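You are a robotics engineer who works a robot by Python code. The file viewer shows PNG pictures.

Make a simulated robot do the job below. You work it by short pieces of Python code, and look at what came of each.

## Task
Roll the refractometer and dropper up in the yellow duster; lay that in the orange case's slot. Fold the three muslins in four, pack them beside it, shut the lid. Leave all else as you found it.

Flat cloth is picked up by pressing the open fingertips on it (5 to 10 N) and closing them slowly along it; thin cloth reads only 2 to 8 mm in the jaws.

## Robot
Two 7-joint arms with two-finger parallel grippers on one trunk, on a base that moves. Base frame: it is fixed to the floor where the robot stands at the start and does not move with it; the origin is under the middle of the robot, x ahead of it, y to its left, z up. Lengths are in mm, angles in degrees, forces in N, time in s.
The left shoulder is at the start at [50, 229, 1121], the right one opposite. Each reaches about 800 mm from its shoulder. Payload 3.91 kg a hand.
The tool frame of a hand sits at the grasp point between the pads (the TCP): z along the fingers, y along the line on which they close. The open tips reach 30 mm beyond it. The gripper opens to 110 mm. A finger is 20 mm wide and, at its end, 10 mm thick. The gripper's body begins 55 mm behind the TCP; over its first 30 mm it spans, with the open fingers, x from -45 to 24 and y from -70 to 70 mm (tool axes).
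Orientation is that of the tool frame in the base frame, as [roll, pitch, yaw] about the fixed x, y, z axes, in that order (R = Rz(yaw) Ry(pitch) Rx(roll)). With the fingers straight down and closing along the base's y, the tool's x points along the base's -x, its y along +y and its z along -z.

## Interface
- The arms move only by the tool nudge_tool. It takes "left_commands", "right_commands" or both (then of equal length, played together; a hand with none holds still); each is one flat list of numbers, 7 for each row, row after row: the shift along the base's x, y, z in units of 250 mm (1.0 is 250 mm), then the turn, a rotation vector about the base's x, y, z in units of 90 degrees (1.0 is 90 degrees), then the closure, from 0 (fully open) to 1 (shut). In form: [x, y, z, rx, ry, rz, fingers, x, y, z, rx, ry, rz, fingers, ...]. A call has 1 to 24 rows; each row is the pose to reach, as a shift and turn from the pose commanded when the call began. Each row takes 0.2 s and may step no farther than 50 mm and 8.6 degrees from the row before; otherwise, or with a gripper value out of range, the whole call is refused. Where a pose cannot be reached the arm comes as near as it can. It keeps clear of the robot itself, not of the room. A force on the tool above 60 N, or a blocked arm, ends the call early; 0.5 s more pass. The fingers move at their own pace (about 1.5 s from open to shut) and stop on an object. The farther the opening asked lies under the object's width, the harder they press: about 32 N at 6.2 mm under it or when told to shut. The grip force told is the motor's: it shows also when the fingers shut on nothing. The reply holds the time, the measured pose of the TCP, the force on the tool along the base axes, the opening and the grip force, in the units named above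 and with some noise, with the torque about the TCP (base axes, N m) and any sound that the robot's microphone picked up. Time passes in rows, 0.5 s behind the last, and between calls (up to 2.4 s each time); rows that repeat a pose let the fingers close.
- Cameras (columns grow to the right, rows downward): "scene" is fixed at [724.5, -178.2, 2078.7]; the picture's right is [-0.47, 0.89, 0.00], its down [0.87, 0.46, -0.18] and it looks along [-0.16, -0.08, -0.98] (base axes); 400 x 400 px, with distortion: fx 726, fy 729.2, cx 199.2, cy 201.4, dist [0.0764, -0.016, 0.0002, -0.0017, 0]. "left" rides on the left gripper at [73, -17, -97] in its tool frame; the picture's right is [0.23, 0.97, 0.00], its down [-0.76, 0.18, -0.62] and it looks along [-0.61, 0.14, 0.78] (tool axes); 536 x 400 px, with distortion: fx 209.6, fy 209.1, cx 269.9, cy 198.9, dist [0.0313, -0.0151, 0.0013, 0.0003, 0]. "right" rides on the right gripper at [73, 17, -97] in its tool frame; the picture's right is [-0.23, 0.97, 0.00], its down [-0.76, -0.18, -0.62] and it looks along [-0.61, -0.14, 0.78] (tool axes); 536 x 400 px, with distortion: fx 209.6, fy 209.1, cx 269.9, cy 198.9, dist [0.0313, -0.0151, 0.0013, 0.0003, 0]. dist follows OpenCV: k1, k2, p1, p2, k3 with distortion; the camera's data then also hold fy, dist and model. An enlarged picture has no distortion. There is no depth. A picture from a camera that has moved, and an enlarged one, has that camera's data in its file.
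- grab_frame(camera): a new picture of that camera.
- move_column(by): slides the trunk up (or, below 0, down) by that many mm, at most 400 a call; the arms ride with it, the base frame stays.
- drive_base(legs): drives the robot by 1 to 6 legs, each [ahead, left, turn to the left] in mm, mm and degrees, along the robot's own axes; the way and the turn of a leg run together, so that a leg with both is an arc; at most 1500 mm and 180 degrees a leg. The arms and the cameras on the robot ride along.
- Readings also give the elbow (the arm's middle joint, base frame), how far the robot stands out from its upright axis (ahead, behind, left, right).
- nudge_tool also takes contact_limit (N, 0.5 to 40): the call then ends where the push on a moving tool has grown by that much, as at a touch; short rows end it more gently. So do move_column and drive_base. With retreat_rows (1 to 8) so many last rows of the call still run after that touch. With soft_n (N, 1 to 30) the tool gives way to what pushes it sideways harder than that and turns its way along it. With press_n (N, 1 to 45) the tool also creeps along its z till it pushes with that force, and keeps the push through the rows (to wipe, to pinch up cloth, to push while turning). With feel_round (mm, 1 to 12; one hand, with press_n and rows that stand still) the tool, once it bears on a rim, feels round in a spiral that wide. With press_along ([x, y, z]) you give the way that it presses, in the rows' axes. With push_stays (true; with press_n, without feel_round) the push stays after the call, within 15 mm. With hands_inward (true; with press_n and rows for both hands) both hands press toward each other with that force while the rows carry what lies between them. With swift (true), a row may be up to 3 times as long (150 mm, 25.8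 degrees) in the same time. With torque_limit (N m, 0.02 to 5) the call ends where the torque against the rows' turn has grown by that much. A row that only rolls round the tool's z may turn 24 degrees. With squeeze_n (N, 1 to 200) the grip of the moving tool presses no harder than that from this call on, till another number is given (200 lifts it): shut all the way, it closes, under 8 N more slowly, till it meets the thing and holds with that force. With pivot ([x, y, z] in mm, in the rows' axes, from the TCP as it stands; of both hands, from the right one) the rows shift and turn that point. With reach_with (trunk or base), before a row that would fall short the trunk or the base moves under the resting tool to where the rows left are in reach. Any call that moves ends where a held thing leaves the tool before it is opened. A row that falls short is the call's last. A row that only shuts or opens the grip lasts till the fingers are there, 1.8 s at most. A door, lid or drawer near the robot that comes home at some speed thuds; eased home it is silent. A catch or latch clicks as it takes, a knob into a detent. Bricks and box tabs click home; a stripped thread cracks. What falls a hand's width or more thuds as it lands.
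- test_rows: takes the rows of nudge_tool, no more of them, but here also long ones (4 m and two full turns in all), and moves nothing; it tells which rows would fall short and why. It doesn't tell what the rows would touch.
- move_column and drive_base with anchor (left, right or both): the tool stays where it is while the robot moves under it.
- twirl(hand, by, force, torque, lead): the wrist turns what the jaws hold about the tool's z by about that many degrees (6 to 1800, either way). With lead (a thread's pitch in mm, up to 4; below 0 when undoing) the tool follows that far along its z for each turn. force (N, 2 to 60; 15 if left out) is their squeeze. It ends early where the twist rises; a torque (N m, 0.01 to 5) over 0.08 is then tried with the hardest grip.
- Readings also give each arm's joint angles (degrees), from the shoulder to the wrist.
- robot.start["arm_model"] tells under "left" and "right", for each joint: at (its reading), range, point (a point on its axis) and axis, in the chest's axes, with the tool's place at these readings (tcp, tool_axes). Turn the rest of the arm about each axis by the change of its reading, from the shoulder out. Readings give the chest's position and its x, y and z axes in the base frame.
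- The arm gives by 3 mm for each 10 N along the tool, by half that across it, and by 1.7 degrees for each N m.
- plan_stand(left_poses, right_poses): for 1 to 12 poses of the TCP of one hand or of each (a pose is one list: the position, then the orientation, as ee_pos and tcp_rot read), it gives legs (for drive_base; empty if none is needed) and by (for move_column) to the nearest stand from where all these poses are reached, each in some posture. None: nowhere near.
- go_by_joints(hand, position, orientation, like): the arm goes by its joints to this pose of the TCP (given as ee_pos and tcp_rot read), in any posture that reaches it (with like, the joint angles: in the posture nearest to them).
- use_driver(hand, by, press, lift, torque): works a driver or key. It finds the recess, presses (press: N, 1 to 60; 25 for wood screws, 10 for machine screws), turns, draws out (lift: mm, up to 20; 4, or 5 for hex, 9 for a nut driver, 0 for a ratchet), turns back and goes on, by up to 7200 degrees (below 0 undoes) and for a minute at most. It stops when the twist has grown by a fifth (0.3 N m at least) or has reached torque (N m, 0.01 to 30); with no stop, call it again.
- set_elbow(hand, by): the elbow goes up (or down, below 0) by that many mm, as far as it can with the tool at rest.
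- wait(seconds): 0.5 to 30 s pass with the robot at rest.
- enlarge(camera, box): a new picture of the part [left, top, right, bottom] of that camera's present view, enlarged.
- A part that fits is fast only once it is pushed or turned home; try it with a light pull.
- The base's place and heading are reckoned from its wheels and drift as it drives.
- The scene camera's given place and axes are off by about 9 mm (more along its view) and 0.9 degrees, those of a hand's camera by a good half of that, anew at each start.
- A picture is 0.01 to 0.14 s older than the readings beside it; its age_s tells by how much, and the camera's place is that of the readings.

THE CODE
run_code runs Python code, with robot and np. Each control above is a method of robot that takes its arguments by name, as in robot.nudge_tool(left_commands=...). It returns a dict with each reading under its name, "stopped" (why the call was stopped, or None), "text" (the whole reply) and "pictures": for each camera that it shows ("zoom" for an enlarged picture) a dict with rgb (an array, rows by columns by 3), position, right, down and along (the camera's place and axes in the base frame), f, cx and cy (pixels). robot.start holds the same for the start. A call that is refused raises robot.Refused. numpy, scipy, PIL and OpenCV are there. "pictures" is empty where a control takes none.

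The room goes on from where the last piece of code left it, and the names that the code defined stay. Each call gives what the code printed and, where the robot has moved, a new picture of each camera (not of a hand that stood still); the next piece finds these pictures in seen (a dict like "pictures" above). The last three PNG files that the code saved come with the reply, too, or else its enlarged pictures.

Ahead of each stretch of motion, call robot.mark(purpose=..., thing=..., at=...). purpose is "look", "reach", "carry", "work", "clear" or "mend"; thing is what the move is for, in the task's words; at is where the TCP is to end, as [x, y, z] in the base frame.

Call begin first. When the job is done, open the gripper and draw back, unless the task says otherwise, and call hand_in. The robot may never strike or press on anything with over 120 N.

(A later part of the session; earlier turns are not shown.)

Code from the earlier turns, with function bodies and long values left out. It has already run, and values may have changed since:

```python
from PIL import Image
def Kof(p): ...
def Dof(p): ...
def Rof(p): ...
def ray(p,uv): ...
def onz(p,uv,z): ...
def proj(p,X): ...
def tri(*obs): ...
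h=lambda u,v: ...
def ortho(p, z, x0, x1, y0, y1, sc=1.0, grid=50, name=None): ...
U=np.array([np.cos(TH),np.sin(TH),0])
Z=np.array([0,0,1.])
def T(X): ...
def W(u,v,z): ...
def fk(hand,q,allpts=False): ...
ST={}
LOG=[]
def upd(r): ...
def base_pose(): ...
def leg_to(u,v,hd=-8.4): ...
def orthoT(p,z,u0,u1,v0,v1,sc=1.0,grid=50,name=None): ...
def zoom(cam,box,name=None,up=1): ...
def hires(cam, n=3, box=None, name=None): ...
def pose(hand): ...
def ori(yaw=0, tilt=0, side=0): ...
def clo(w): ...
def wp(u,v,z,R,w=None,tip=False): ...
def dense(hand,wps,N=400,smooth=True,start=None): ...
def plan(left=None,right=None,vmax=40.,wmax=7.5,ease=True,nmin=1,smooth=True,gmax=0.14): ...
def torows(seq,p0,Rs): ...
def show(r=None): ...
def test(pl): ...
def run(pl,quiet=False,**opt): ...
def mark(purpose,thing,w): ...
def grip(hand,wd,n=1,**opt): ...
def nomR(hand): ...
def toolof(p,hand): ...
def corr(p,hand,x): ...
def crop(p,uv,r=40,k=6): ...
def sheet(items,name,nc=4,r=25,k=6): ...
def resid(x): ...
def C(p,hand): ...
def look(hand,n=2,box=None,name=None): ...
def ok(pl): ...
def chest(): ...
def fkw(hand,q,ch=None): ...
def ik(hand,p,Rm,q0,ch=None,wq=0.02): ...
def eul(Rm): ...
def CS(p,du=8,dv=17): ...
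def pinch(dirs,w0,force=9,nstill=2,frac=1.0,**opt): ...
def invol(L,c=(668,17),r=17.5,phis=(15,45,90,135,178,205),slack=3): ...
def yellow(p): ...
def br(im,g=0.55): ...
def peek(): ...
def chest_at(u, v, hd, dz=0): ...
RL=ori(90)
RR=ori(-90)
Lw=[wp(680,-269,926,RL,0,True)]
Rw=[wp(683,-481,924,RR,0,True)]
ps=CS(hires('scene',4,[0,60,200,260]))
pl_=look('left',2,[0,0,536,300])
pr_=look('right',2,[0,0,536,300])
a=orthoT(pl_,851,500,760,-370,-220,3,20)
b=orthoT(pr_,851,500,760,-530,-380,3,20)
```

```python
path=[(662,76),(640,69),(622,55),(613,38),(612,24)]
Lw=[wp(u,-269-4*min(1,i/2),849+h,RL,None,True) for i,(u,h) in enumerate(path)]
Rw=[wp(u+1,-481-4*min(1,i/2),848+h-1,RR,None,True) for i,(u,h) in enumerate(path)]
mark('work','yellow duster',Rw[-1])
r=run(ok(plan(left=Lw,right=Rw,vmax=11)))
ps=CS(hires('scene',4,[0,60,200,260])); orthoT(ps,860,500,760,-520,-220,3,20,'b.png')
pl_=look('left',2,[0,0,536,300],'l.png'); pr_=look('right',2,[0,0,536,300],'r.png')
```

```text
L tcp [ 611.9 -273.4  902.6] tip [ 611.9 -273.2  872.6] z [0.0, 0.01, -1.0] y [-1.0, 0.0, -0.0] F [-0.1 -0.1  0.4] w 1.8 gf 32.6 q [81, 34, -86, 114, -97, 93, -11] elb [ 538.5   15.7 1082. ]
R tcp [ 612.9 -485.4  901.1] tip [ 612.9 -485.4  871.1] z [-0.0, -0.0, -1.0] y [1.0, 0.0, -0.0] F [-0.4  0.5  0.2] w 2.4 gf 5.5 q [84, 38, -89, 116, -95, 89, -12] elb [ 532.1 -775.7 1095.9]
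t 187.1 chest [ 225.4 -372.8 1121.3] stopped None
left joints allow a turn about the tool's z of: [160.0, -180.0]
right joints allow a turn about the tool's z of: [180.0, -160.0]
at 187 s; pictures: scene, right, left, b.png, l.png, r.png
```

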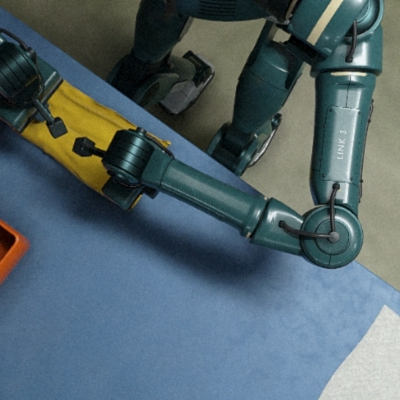

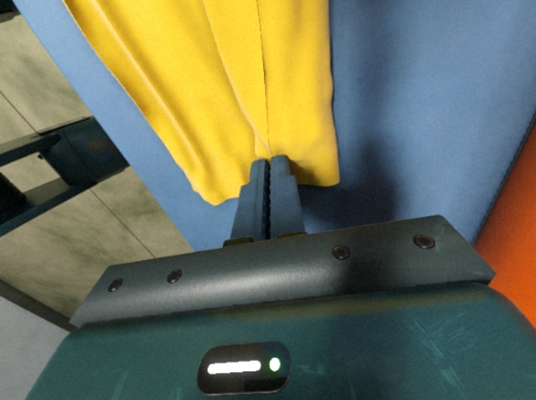

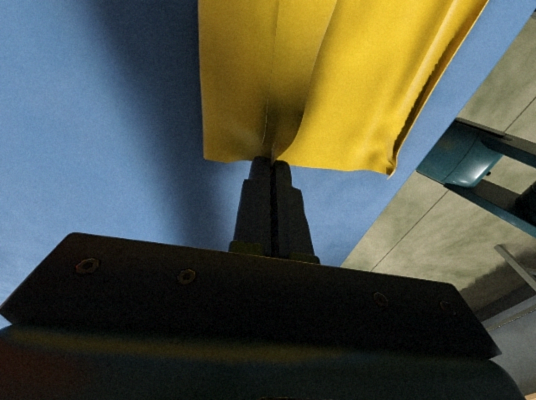

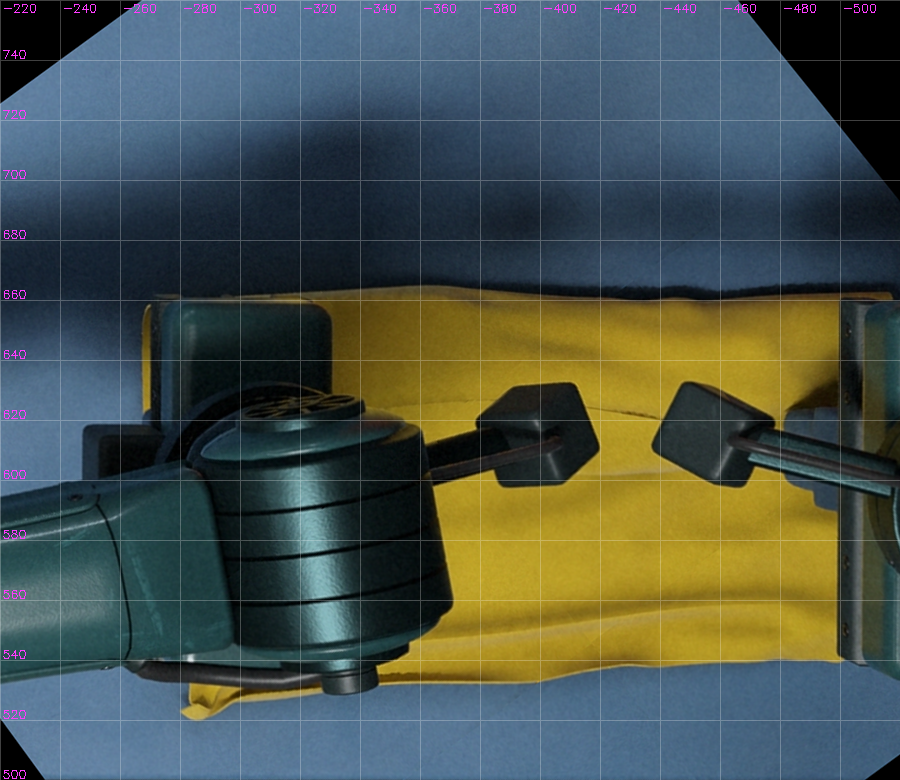

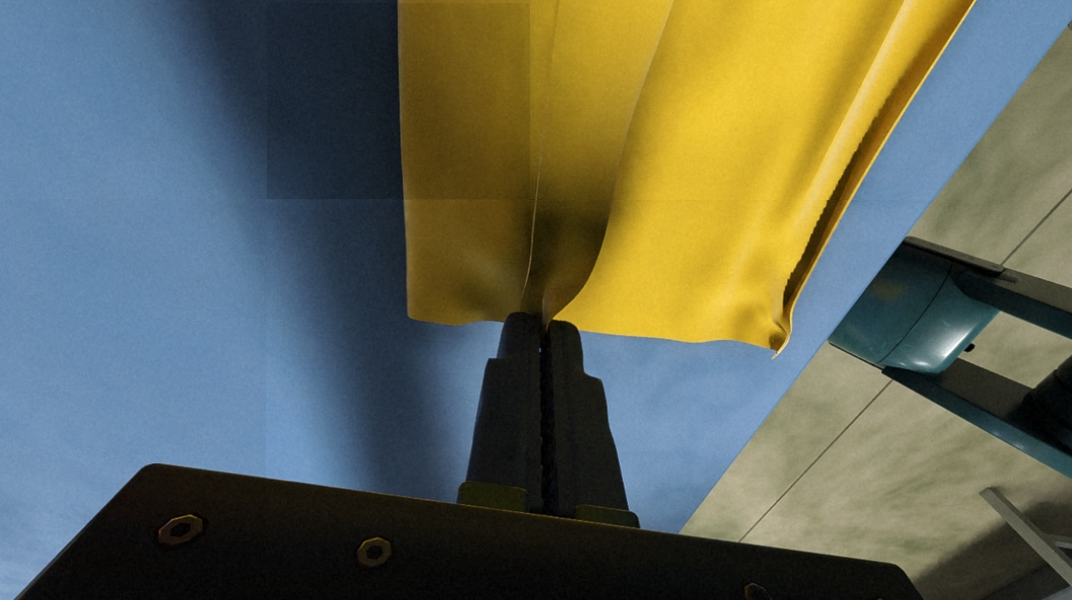

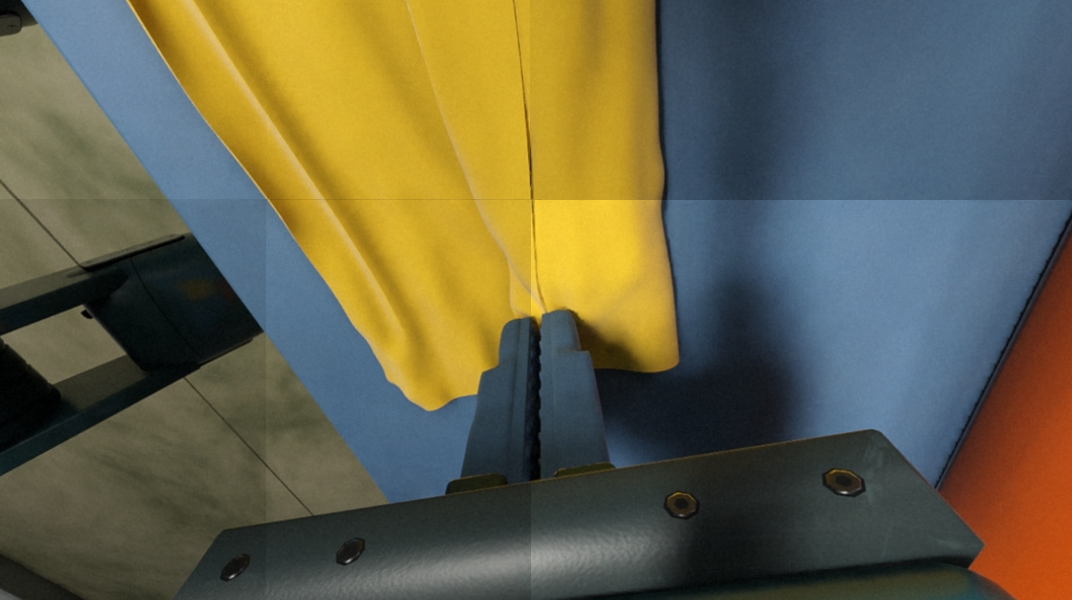

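```python
Lw=[wp(607,-273.4,871,RL,14,True),wp(604,-273.4,876,RL,22,True),wp(598,-276,897,RL,27,True),wp(560,-288,900,RL,27,True),wp(533,-296,886,RL,27,True)]
Rw=[wp(608,-485.4,870,RR,14,True),wp(605,-485.4,875,RR,22,True),wp(600,-487,896,RR,27,True),wp(570,-493,899,RR,27,True),wp(552,-497,885,RR,27,True)]
pl=ok(plan(left=Lw,right=Rw,vmax=22,gmax=0.09))
mark('reach','yellow duster',Rw[-1])
r=run(pl)
pl_=look('left',2,[0,0,536,300],'l.png'); pr_=look('right',2,[0,0,536,300],'r.png')
a=orthoT(pl_,851,490,690,-370,-250,4,10); b=orthoT(pr_,851,490,690,-540,-410,4,10)
Image.fromarray(br(np.hstack([a,b]),0.7)).save('c.png')
```

```text
L tcp [ 532.4 -296.4  916.8] tip [ 532.4 -296.5  886.8] z [-0.0, -0.0, -1.0] y [-1.0, 0.0, 0.0] F [-0.4 -0.1  0.1] w 27.3 gf 0.1 q [82, 32, -86, 129, -95, 94, 6] elb [ 545.2    3.7 1086.1]
R tcp [ 551.8 -496.7  915. ] tip [ 551.8 -496.7  885. ] z [-0.0, 0.0, -1.0] y [1.0, 0.0, -0.0] F [-0.4 -0.3 -0.1] w 27.3 gf 0.0 q [85, 43, -88, 130, -94, 91, -3] elb [ 517.8 -795.9 1100.1]
t 189.2 chest [ 225.3 -372.7 1120.8] stopped None
left joints allow a turn about the tool's z of: [170.0, -170.0]
right joints allow a turn about the tool's z of: [170.0, -170.0]
at 189 s; pictures: scene, right, left, l.png, r.png, c.png
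```

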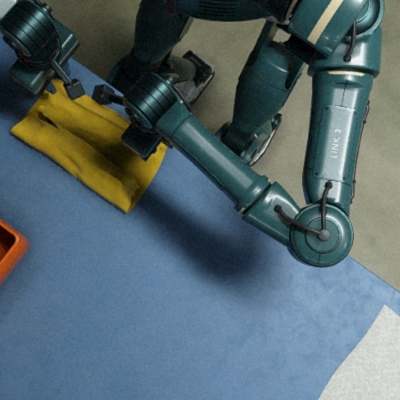

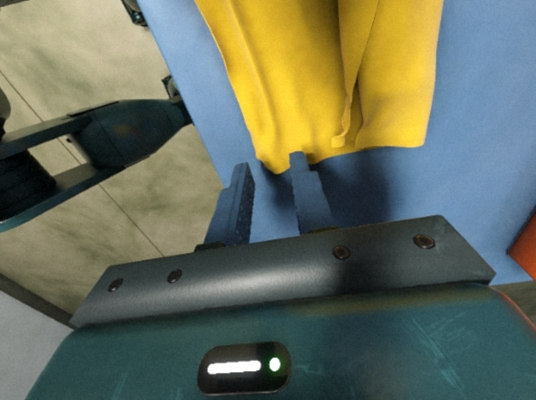

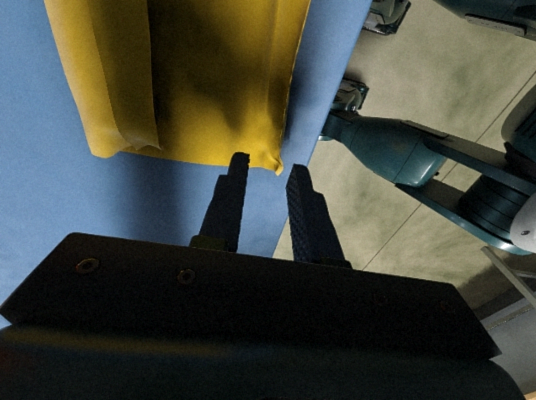

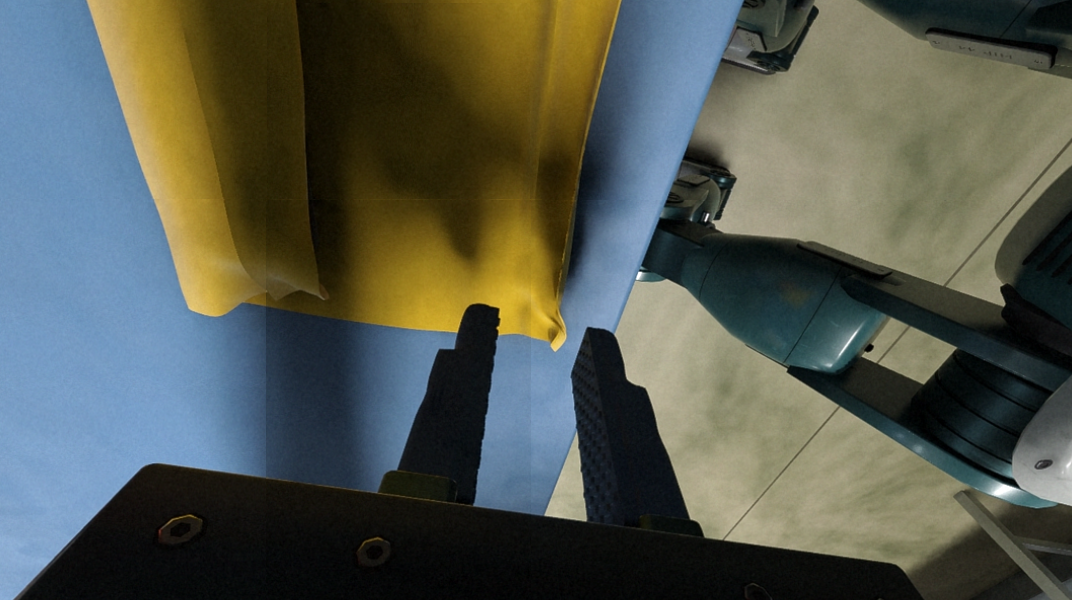

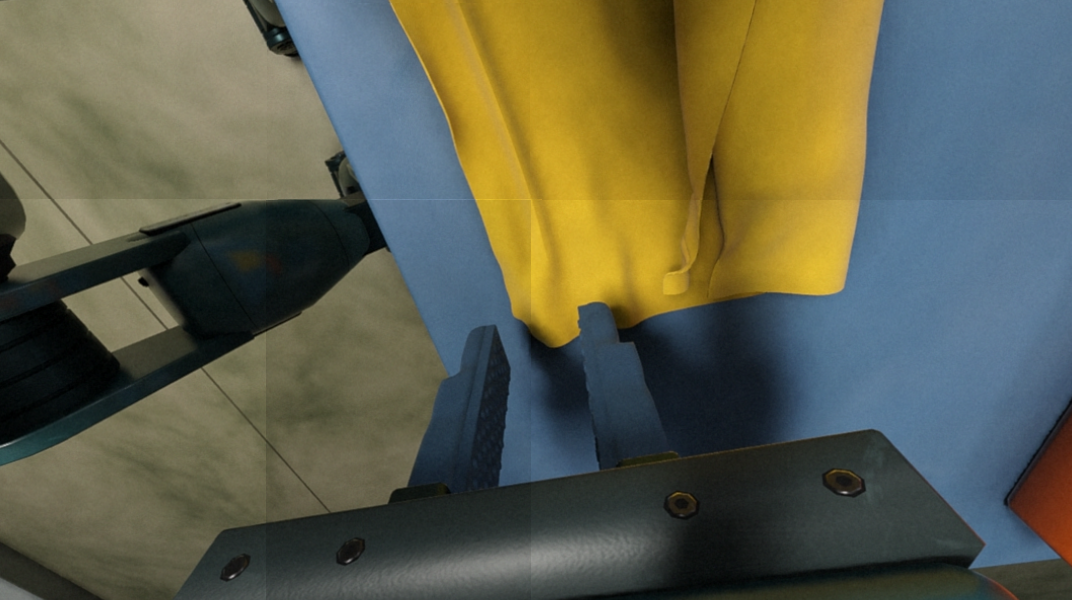

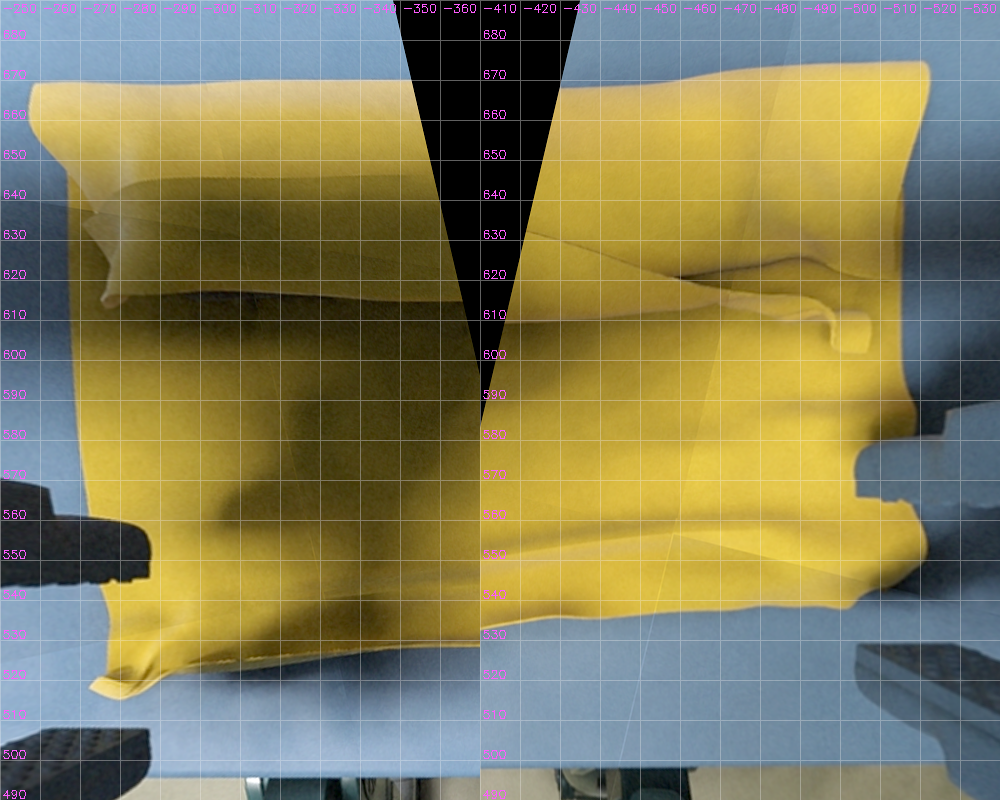

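```python
Lw=[wp(526.5,-297,868,RL,None,True),wp(526.5,-297,850.3,RL,None,True)]
Rw=[wp(544,-495,866,RR,None,True),wp(544,-495,847.6,RR,None,True)]
pl=ok(plan(left=Lw,right=Rw,vmax=13))
for k,du in(('left',1),('right',11)):
    e=pl[k][-1]
    pl[k]+=[e]+[(e[0]+U*du*f,e[1],clo(w)) for f,w in((0.33,19),(0.66,11),(1,0),(1,0),(1,0))]
mark('reach','yellow duster',pl['right'][-1])
r=run(pl)
peek();
```

```text
L tcp [ 527.3 -296.8  880.4] tip [ 527.4 -296.6  850.4] z [0.0, 0.0, -1.0] y [-1.0, -0.0, -0.0] F [-0.7 -0.7  2.9] w 2.7 gf 4.8 q [79, 32, -90, 129, -101, 92, 7] elb [ 543.5    2.4 1066.8]
R tcp [ 554.9 -494.7  879.3] tip [ 555.  -494.9  849.3] z [0.0, -0.01, -1.0] y [1.0, 0.0, 0.0] F [-1.2  0.5  5.8] w 1.8 gf 31.9 q [82, 42, -92, 128, -100, 88, -3] elb [ 519.2 -791.6 1085.2]
t 191.5 chest [ 224.7 -372.7 1120.8] stopped None
left_mean force: [-0.19, -0.61, 3.33]
right_mean force: [-1.03, 0.57, 5.94]
left joints allow a turn about the tool's z of: [180.0, -170.0]
right joints allow a turn about the tool's z of: [180.0, -170.0]
at 192 s; pictures: scene, right, left, a.png
```

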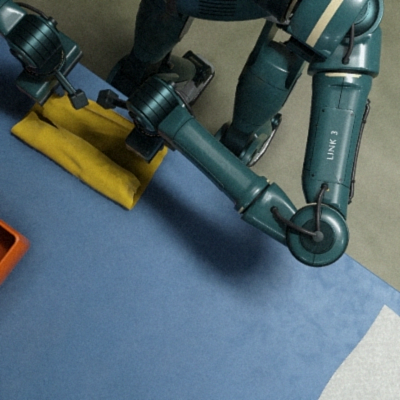

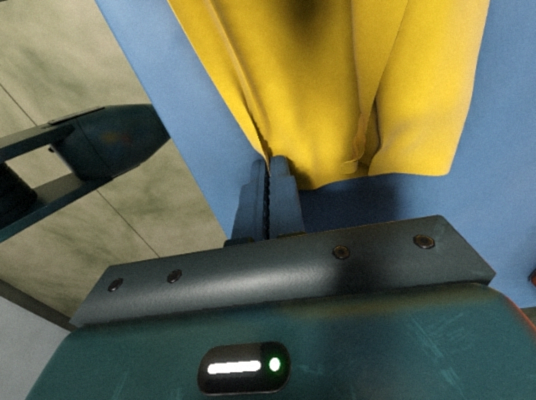

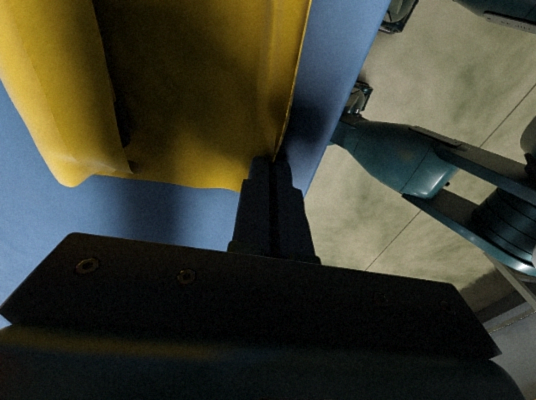

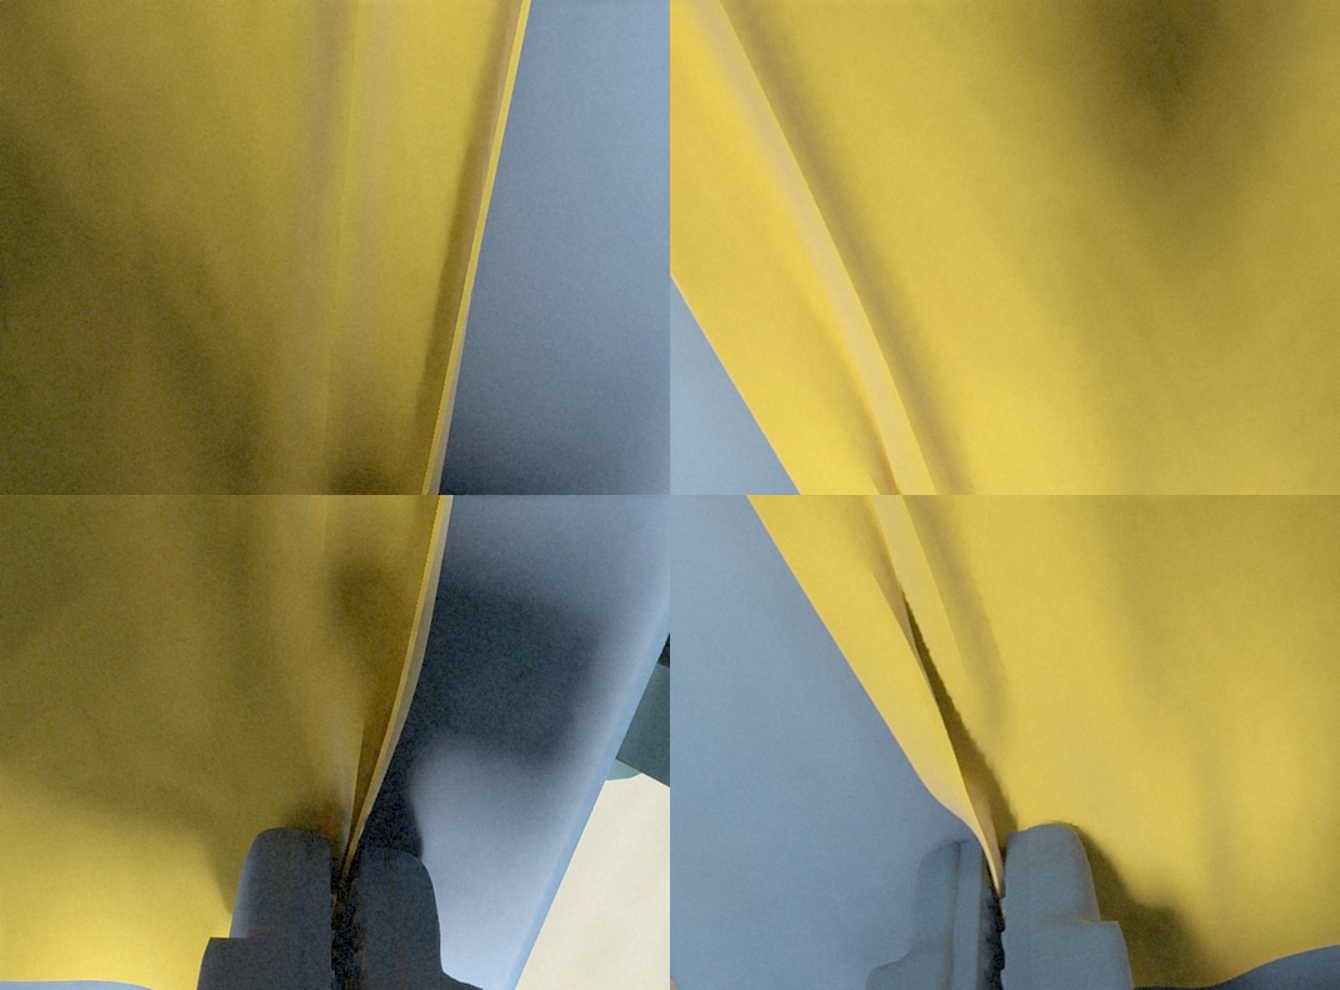

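```python
aL=[(540,16),(560,37),(587,63),(614,90),(655,83),(678,54),(680,32),(675,14)]
aR=[(556,6),(563,14),(587,37),(614,63),(641,61),(655,46),(660,36),(662,26)]
vL=np.linspace(-297,-290,8); vR=np.linspace(-495,-489,8)
Lw=[wp(u,v,849+h,RL,None,True) for (u,h),v in zip(aL,vL)]
Rw=[wp(u,v,848+h,RR,None,True) for (u,h),v in zip(aR,vR)]
pl=ok(plan(left=Lw,right=Rw,vmax=16))
mark('work','yellow duster',Rw[-1])
r=run(pl)
ps=CS(hires('scene',4,[0,60,200,260])); orthoT(ps,865,560,760,-540,-240,3,20,'b.png')
pl_=look('left',2,[0,0,536,300],'l.png'); pr_=look('right',2,[0,0,536,300],'r.png')
```

```text
L tcp [ 674.9 -290.1  892.4] tip [ 674.8 -290.2  862.4] z [-0.0, -0.0, -1.0] y [-1.0, -0.0, 0.0] F [-0.5 -0.7  0.1] w 2.4 gf 4.8 q [81, 28, -86, 98, -97, 91, -20] elb [ 554.1  -14.3 1078.9]
R tcp [ 662.  -489.6  901.9] tip [ 662.1 -489.4  871.9] z [0.0, 0.01, -1.0] y [1.0, -0.01, 0.0] F [-0.6  0.5  0.4] w 1.8 gf 32.0 q [84, 36, -88, 105, -95, 89, -20] elb [ 538.5 -765.6 1095.2]
t 195.4 chest [ 225.2 -372.7 1120.8] stopped None
left joints allow a turn about the tool's z of: [150.0, -190.0]
right joints allow a turn about the tool's z of: [190.0, -150.0]
at 195 s; pictures: scene, right, left, b.png, l.png, r.png
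```

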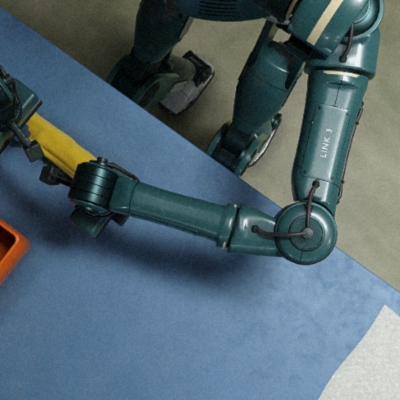

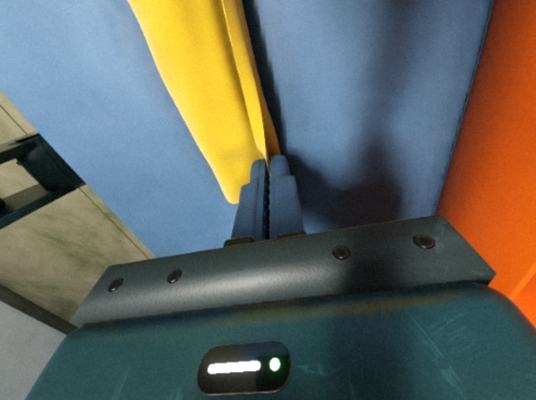

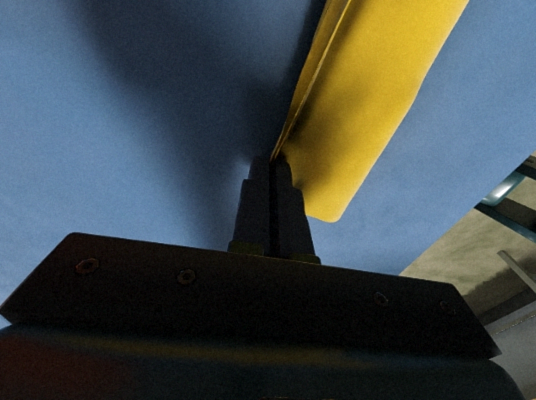

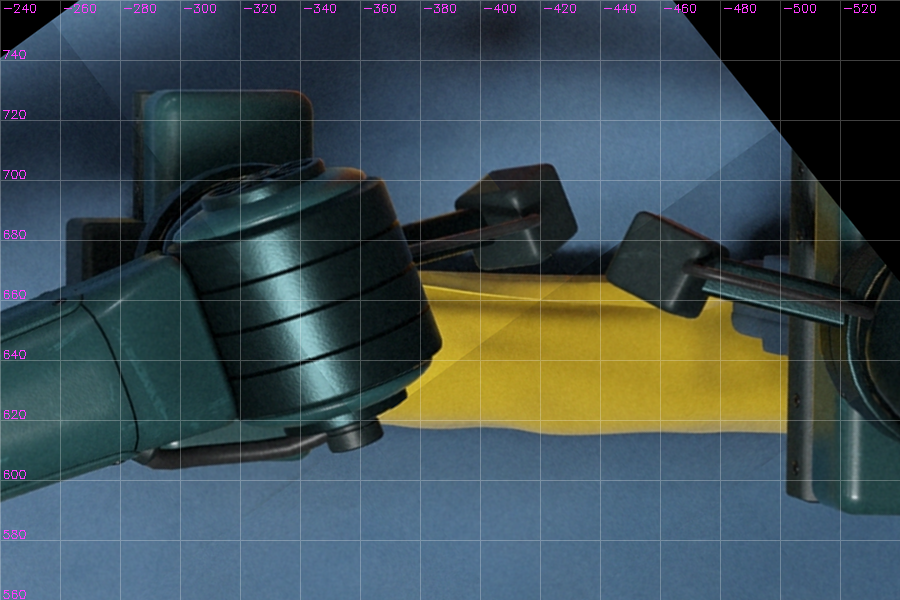

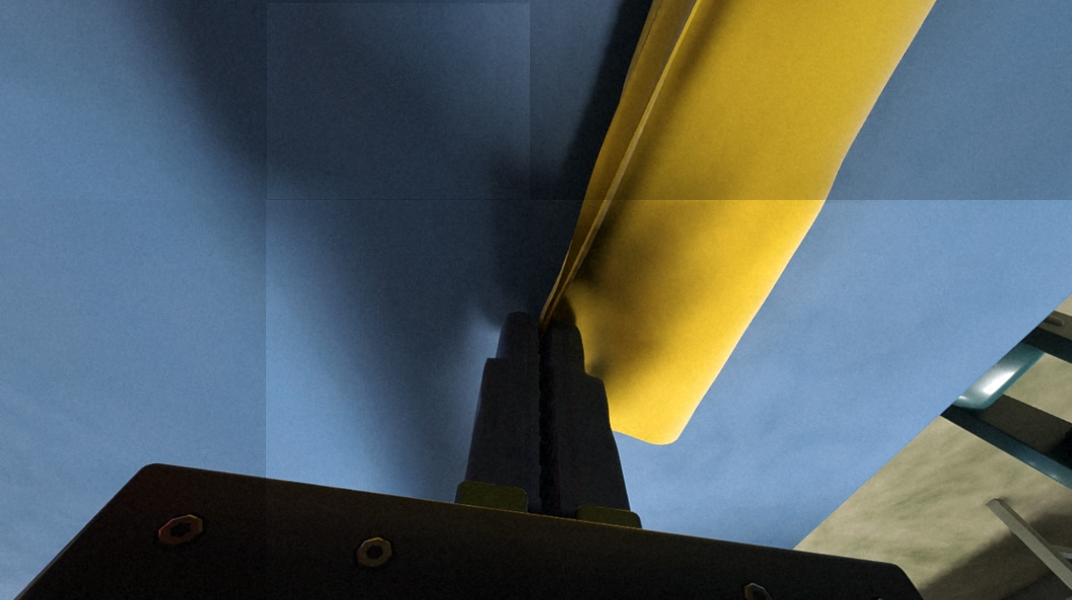

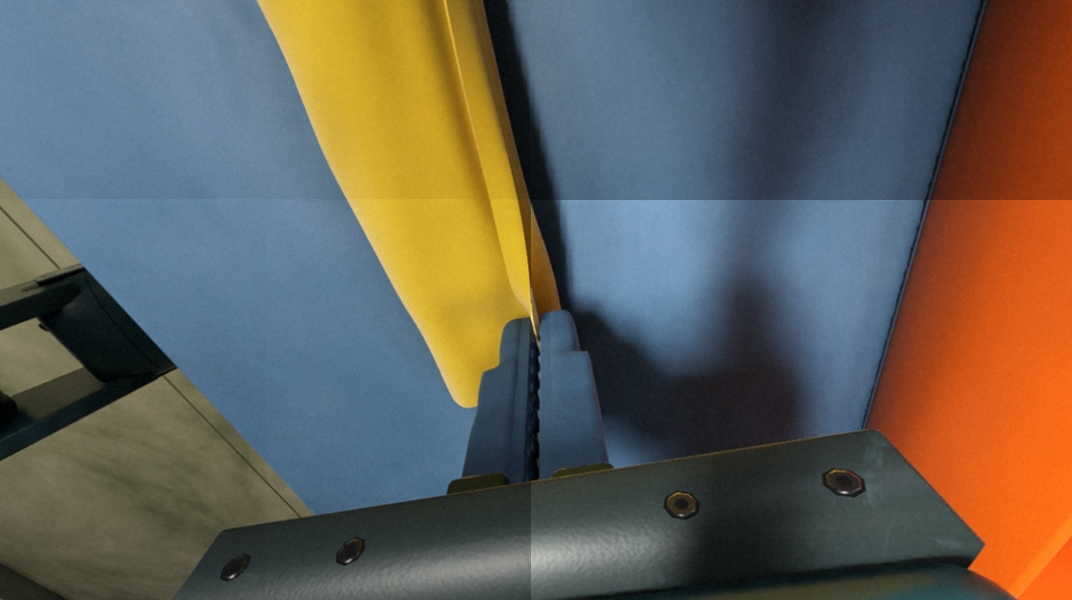

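```python
Lw=[wp(679,-290,861,RL,12,True),wp(683,-290,859,RL,20,True),wp(698,-290,854.5,RL,20,True),wp(706,-290,866,RL,20,True)]
Rw=[wp(666,-489.5,871,RR,12,True),wp(671,-489.5,869,RR,20,True),wp(688,-489.5,858,RR,20,True),wp(698,-489.5,868,RR,20,True)]
pl=ok(plan(left=Lw,right=Rw,vmax=9,gmax=0.09,ease=False))
mark('clear','yellow duster',Rw[-1])
r=run(pl,quiet=True)
Lw2=[wp(705,-275,897,RL,26,True),wp(690,-180,935,RL,26,True),wp(670,-110,945,RL,26,True)]
Rw2=[wp(694,-478,899,RR,34,True),wp(665,-420,920,RR,58,True),wp(645,-385,912,RR,70,True)]
if not r['stopped']:
    mark('reach','rolled duster',Rw2[-1])
    r=run(ok(plan(left=Lw2,right=Rw2,vmax=35)))
pr_=look('right',2,[0,0,536,300],'r.png')
ps=CS(hires('scene',4,[0,80,180,260]))
a=orthoT(pr_,865,580,720,-540,-240,3,20); b=orthoT(ps,865,580,720,-540,-240,3,20)
Image.fromarray(br(np.vstack([a,b]),0.7)).save('a.png')
```

```text
L tcp [ 670.3 -110.2  975. ] tip [ 670.3 -110.2  945. ] z [-0.0, -0.0, -1.0] y [-1.0, 0.0, -0.0] F [-0.3 -0.   0. ] w 26.1 gf 0.0 q [89, 56, -80, 106, -88, 98, -40] elb [ 462.7  103.8 1118.9]
R tcp [ 644.4 -385.4  941.7] tip [ 644.5 -385.4  911.7] z [0.0, -0.0, -1.0] y [1.0, -0.0, 0.0] F [-0.1 -0.   0. ] w 70.5 gf 0.1 q [89, 18, -87, 99, -90, 93, -9] elb [ 577.3 -677.9 1117.1]
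t 199.5 chest [ 225.3 -372.8 1119.8] stopped None
left joints allow a turn about the tool's z of: [130.0, -210.0]
right joints allow a turn about the tool's z of: [180.0, -160.0]
at 200 s; pictures: scene, right, left, r.png, a.png
```

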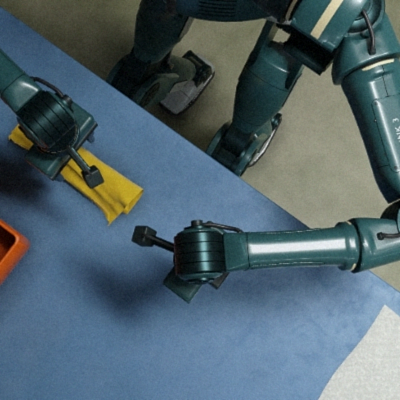

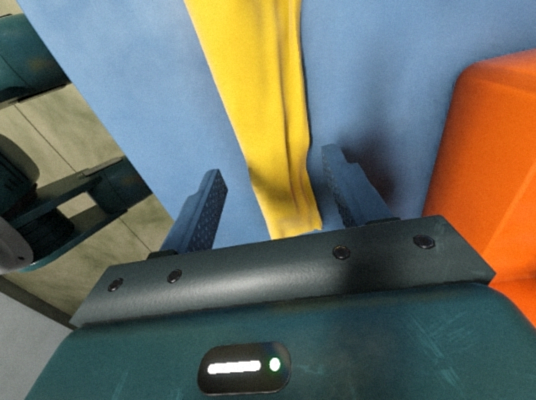

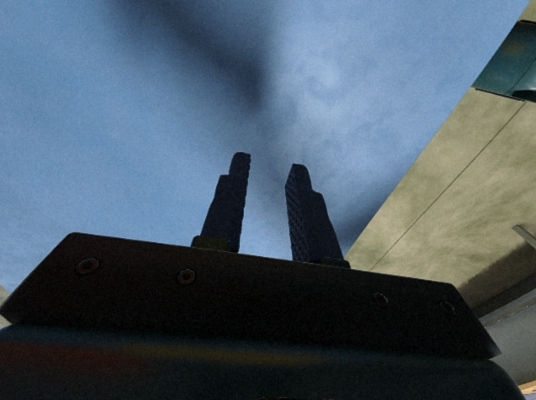

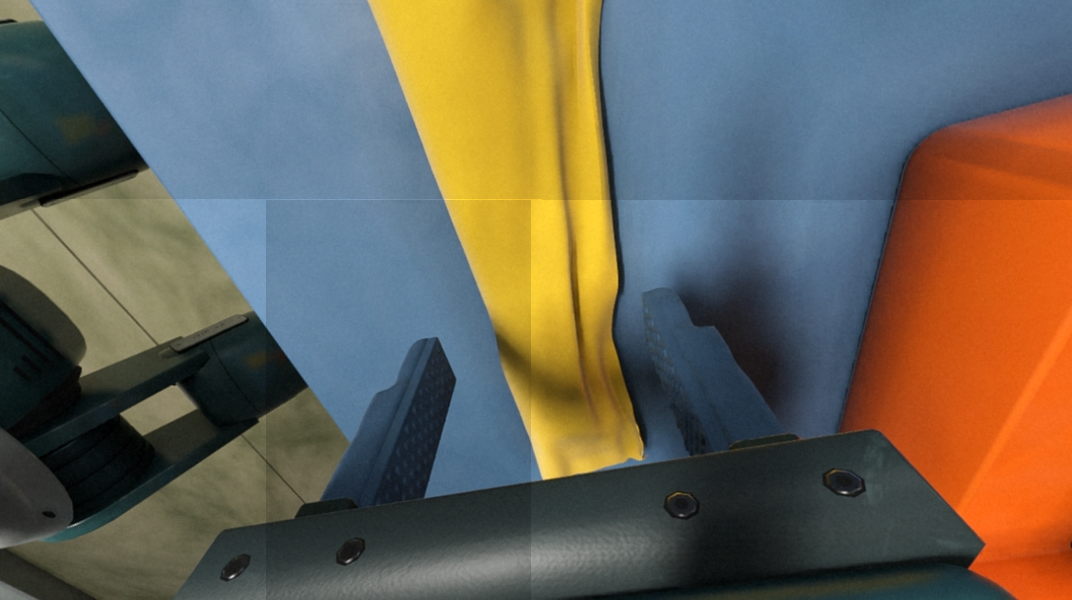

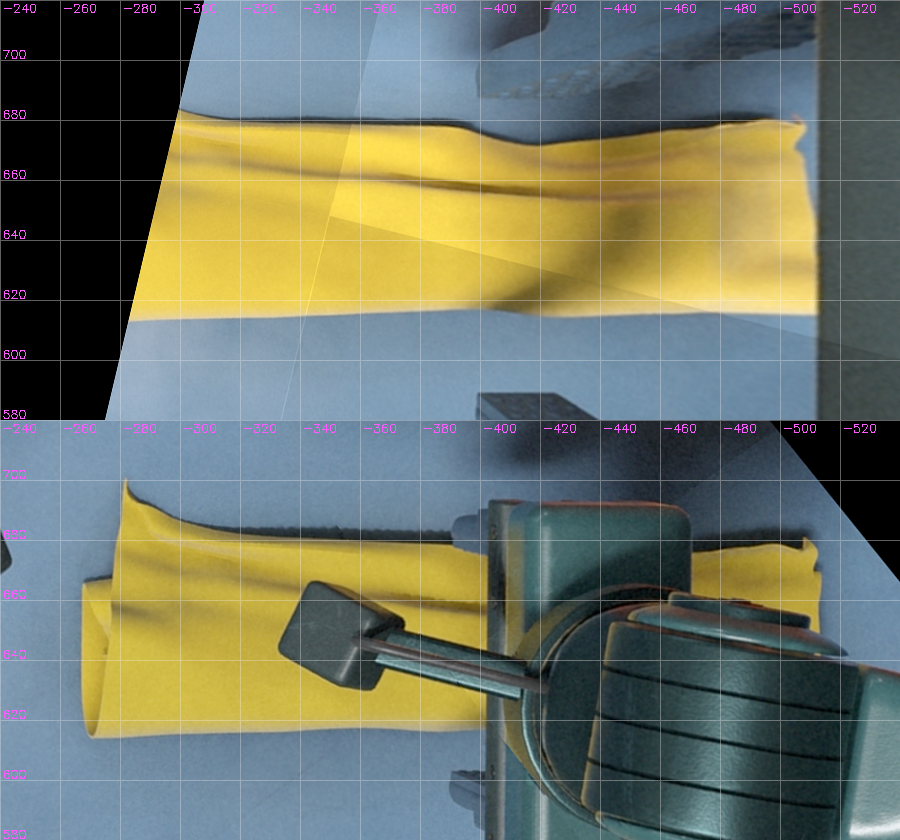

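```python
w1=wp(641,-384,888,RR,61,True); w2=wp(641,-384,851,RR,61,True)
pl=ok(plan(right=[w1,w2],vmax=14))
pl['right']+=[wp(640.5,-384,850.7,RR,54,True),wp(640,-384,850.7,RR,46,True),wp(639.5,-384,850.7,RR,36,True),wp(639.5,-384,850.7,RR,0,True),wp(639.5,-384,850.7,RR,0,True)]
mark('reach','rolled duster',pl['right'][-1])
r=run(pl,squeeze_n=22)
pr_=look('right',2,[0,0,536,300],'r.png')
```

```text
L tcp [ 671.7 -110.5  974. ] tip [ 671.7 -110.5  944. ] z [-0.0, -0.0, -1.0] y [-1.0, 0.0, 0.0] F [-0.4  0.   0.3] w 26.1 gf 0.0 q [89, 56, -80, 106, -88, 99, -40] elb [ 463.1  102.7 1119.1]
R tcp [ 649.3 -385.4  881.8] tip [ 650.  -385.4  851.8] z [0.02, -0.0, -1.0] y [1.0, -0.01, 0.02] F [20.6  0.1  0. ] w 42.9 gf 19.5 q [84, 18, -92, 98, -98, 87, -9] elb [ 575.  -677.2 1087.8]
t 203.7 chest [ 226.7 -372.6 1119.8] stopped None
left_mean force: [-0.42, -0.04, 0.2]
right_mean force: [24.05, -3.58, 0.07]
right joints allow a turn about the tool's z of: [180.0, -160.0]
at 204 s; pictures: scene, right, r.png
```

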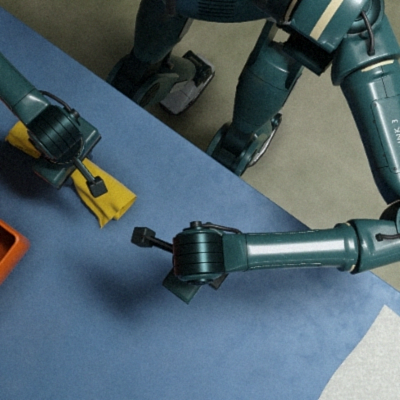

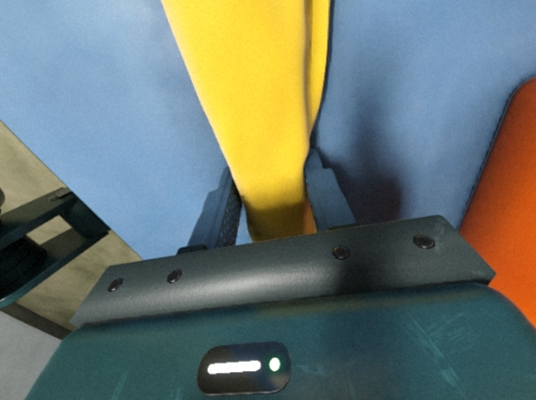

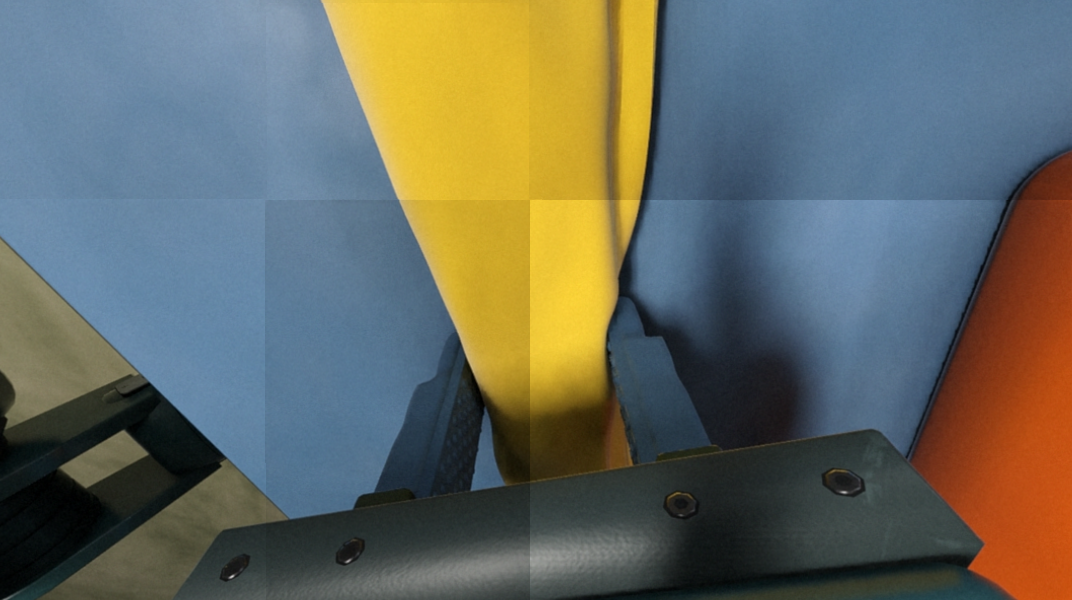

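```python
print(LOG[-1]['text'][:1500])
ps=CS(hires('scene',4,[0,40,180,260],'s.png')); orthoT(ps,865,580,720,-540,-240,3,20,'b.png')
r=upd(robot.wait(seconds=0.5)); show(r); print(T(ST['right_ft_torque']),ST['right_ft_torque'])
```

```text
t: 203.7
left_ee_pos: [648.4, -207.4, 974.0]
left_tcp_rot: [179.9, -0.1, -98.5]
left_force: [-0.4, 0.1, 0.3]
left_mean force: [-0.42, -0.04, 0.2]
left_ft_torque: [-0.02, -0.06, 0.0]
left_gripper_width: 26.1
left_finger_force: 0.0
left_joint angles: [88.8, 56.0, -80.2, 105.8, -88.2, 98.6, -40.4]
left_elbow: [473.1, 34.0, 1119.1]
right_ee_pos: [586.0, -476.1, 881.8]
right_tcp_rot: [178.6, 0.1, 81.0]
right_force: [20.4, -2.9, 0.0]
right_mean force: [24.05, -3.58, 0.07]
right_ft_torque: [-0.07, -0.34, 0.03]
right_gripper_width: 42.9
right_finger_force: 19.5
right_joint angles: [84.1, 18.0, -91.6, 98.4, -97.6, 87.4, -8.6]
right_elbow: [469.9, -753.9, 1087.8]
right joints allow a turn about the tool's z of: [180.0, -160.0]
trunk travel left (down, up): [-342.0, 161.0]
robot x, y, heading: [169.2, -403.1, -7.8]
stands out: [500.0, 300.0, 540.0, 360.0]
chest position: [169.8, -401.7, 1119.8]
chest axes: [[0.9898, -0.1427, -0.0019], [0.1427, 0.9898, 0.0], [0.0019, -0.0003, 1.0]]
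L tcp [ 671.8 -110.4  973.9] tip [ 671.8 -110.5  943.9] z [-0.0, -0.0, -1.0] y [-1.0, 0.0, 0.0] F [-0.3 -0.   0.2] w 26.1 gf 0.1 q [89, 56, -80, 106, -88, 99, -40] elb [ 463.1  102.7 1119.1]
R tcp [ 649.4 -385.4  881.7] tip [ 650.  -385.4  851.7] z [0.02, -0.0, -1.0] y [1.0, -0.01, 0.02] F [20.6  0.   0. ] w 42.9 gf 19.1 q [84, 18, -92, 98, -98, 87, -9] elb [ 575.  -677.2 1087.8]
t 204.5 chest [ 226.9 -372.6 1119.8] stopped None
left_mean force: [-0.4, 0.08, 0.2]
right_mean force: [20.49, -2.96, -0.03]
[-0.  -0.3  0. ] [-0.05, -0.33, 0.03]
at 205 s; pictures: scene, s.png, b.png
```

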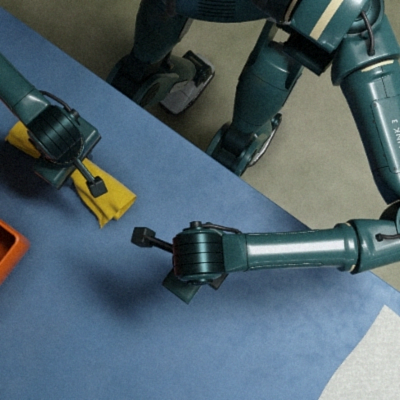

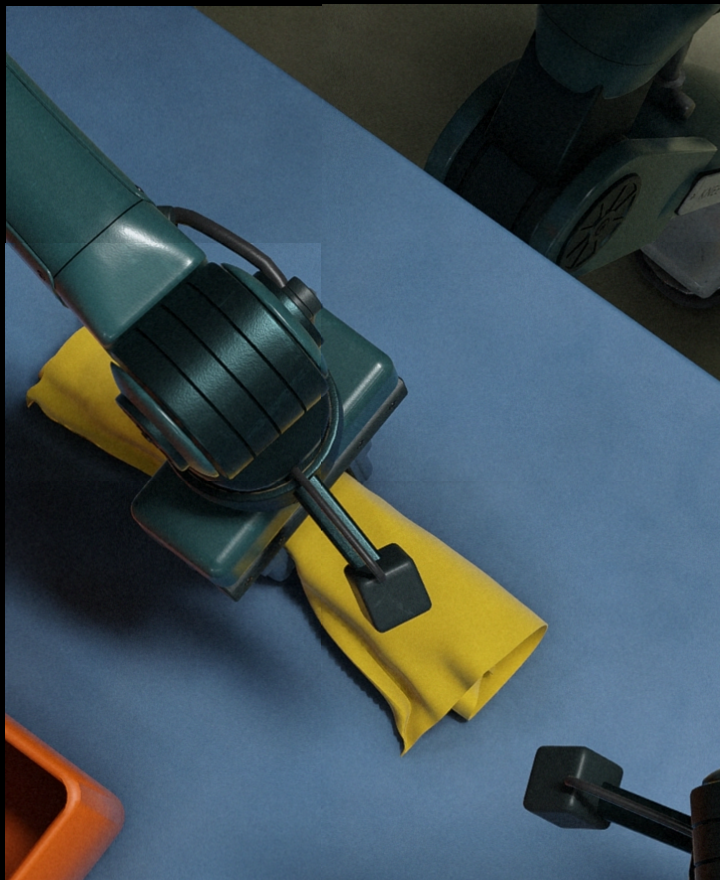

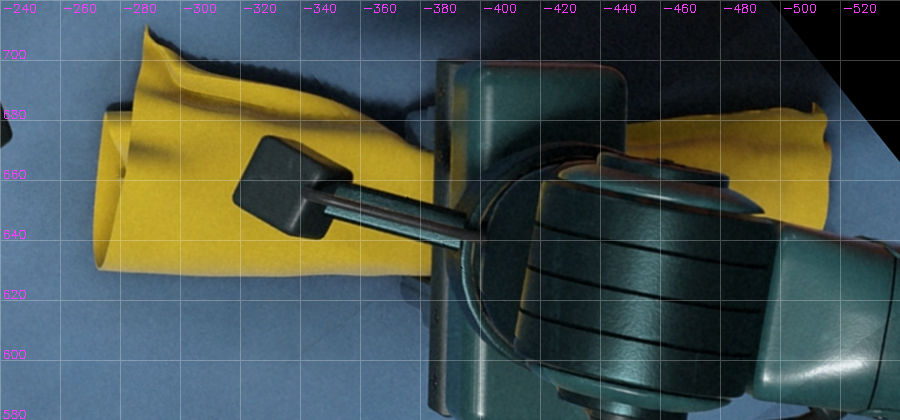

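```python
p,Rm=pose('right')
rows=[(p+Z*dz,Rm,1.0) for dz in (1,2.2,3.6,5.5,7.5,10,10,10)]
mark('carry','rolled duster',rows[-1])
r=run({'right':rows}); print(ST['right_ft_torque'])
pr_=look('right',2,[0,0,536,300],'r.png')
```

```text
L tcp [ 670.1 -110.4  974.7] tip [ 670.1 -110.4  944.7] z [-0.0, -0.0, -1.0] y [-1.0, 0.0, -0.0] F [-0.4  0.   0.3] w 26.1 gf 0.1 q [89, 56, -80, 106, -88, 99, -40] elb [ 463.1  102.7 1119.1]
R tcp [ 639.5 -383.6  891.5] tip [ 639.5 -383.8  861.5] z [0.0, -0.01, -1.0] y [1.0, -0.0, 0.0] F [-0.4  0.4 -0.4] w 31.8 gf 20.8 q [85, 18, -91, 99, -96, 89, -8] elb [ 575.9 -676.  1091.9]
t 206.7 chest [ 224.9 -372.7 1119.8] stopped None
left_mean force: [-0.31, -0.06, 0.25]
right_mean force: [7.75, -0.85, -0.29]
right joints allow a turn about the tool's z of: [180.0, -160.0]
[-0.06, -0.03, 0.01]
at 207 s; pictures: scene, right, r.png
```

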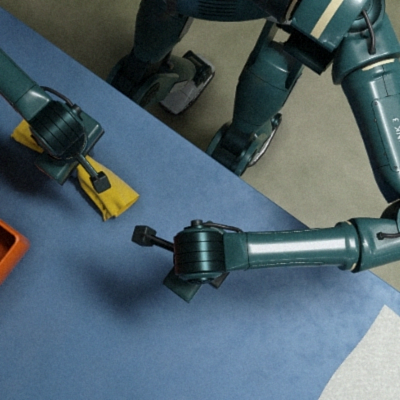

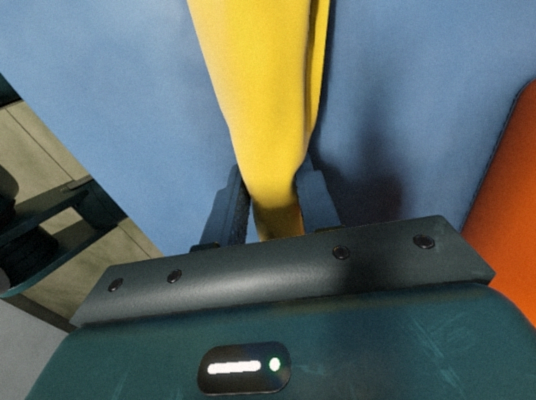

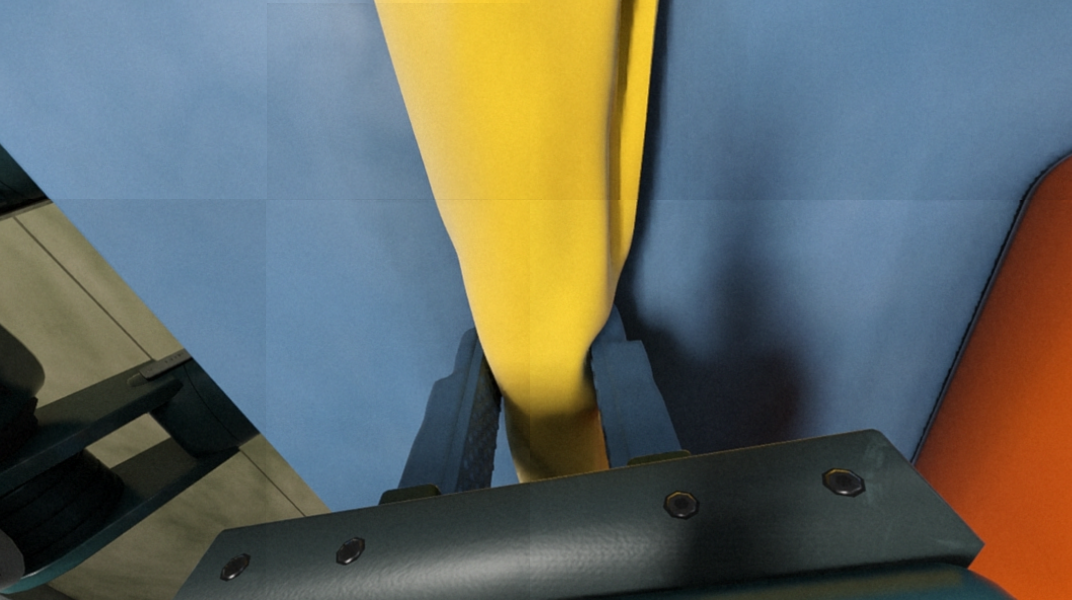

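```python
ps=CS(hires('scene',6,[0,100,160,240],'s.png')); orthoT(ps,865,580,720,-540,-240,3,20,'b.png')
a=zoom('right',[190,80,350,245]); Image.fromarray(br(a['rgb'],0.8)).resize((1072,int(a['rgb'].shape[0]*2))).save('a.png')
```

```text
at 207 s; pictures: s.png, b.png, a.png
```

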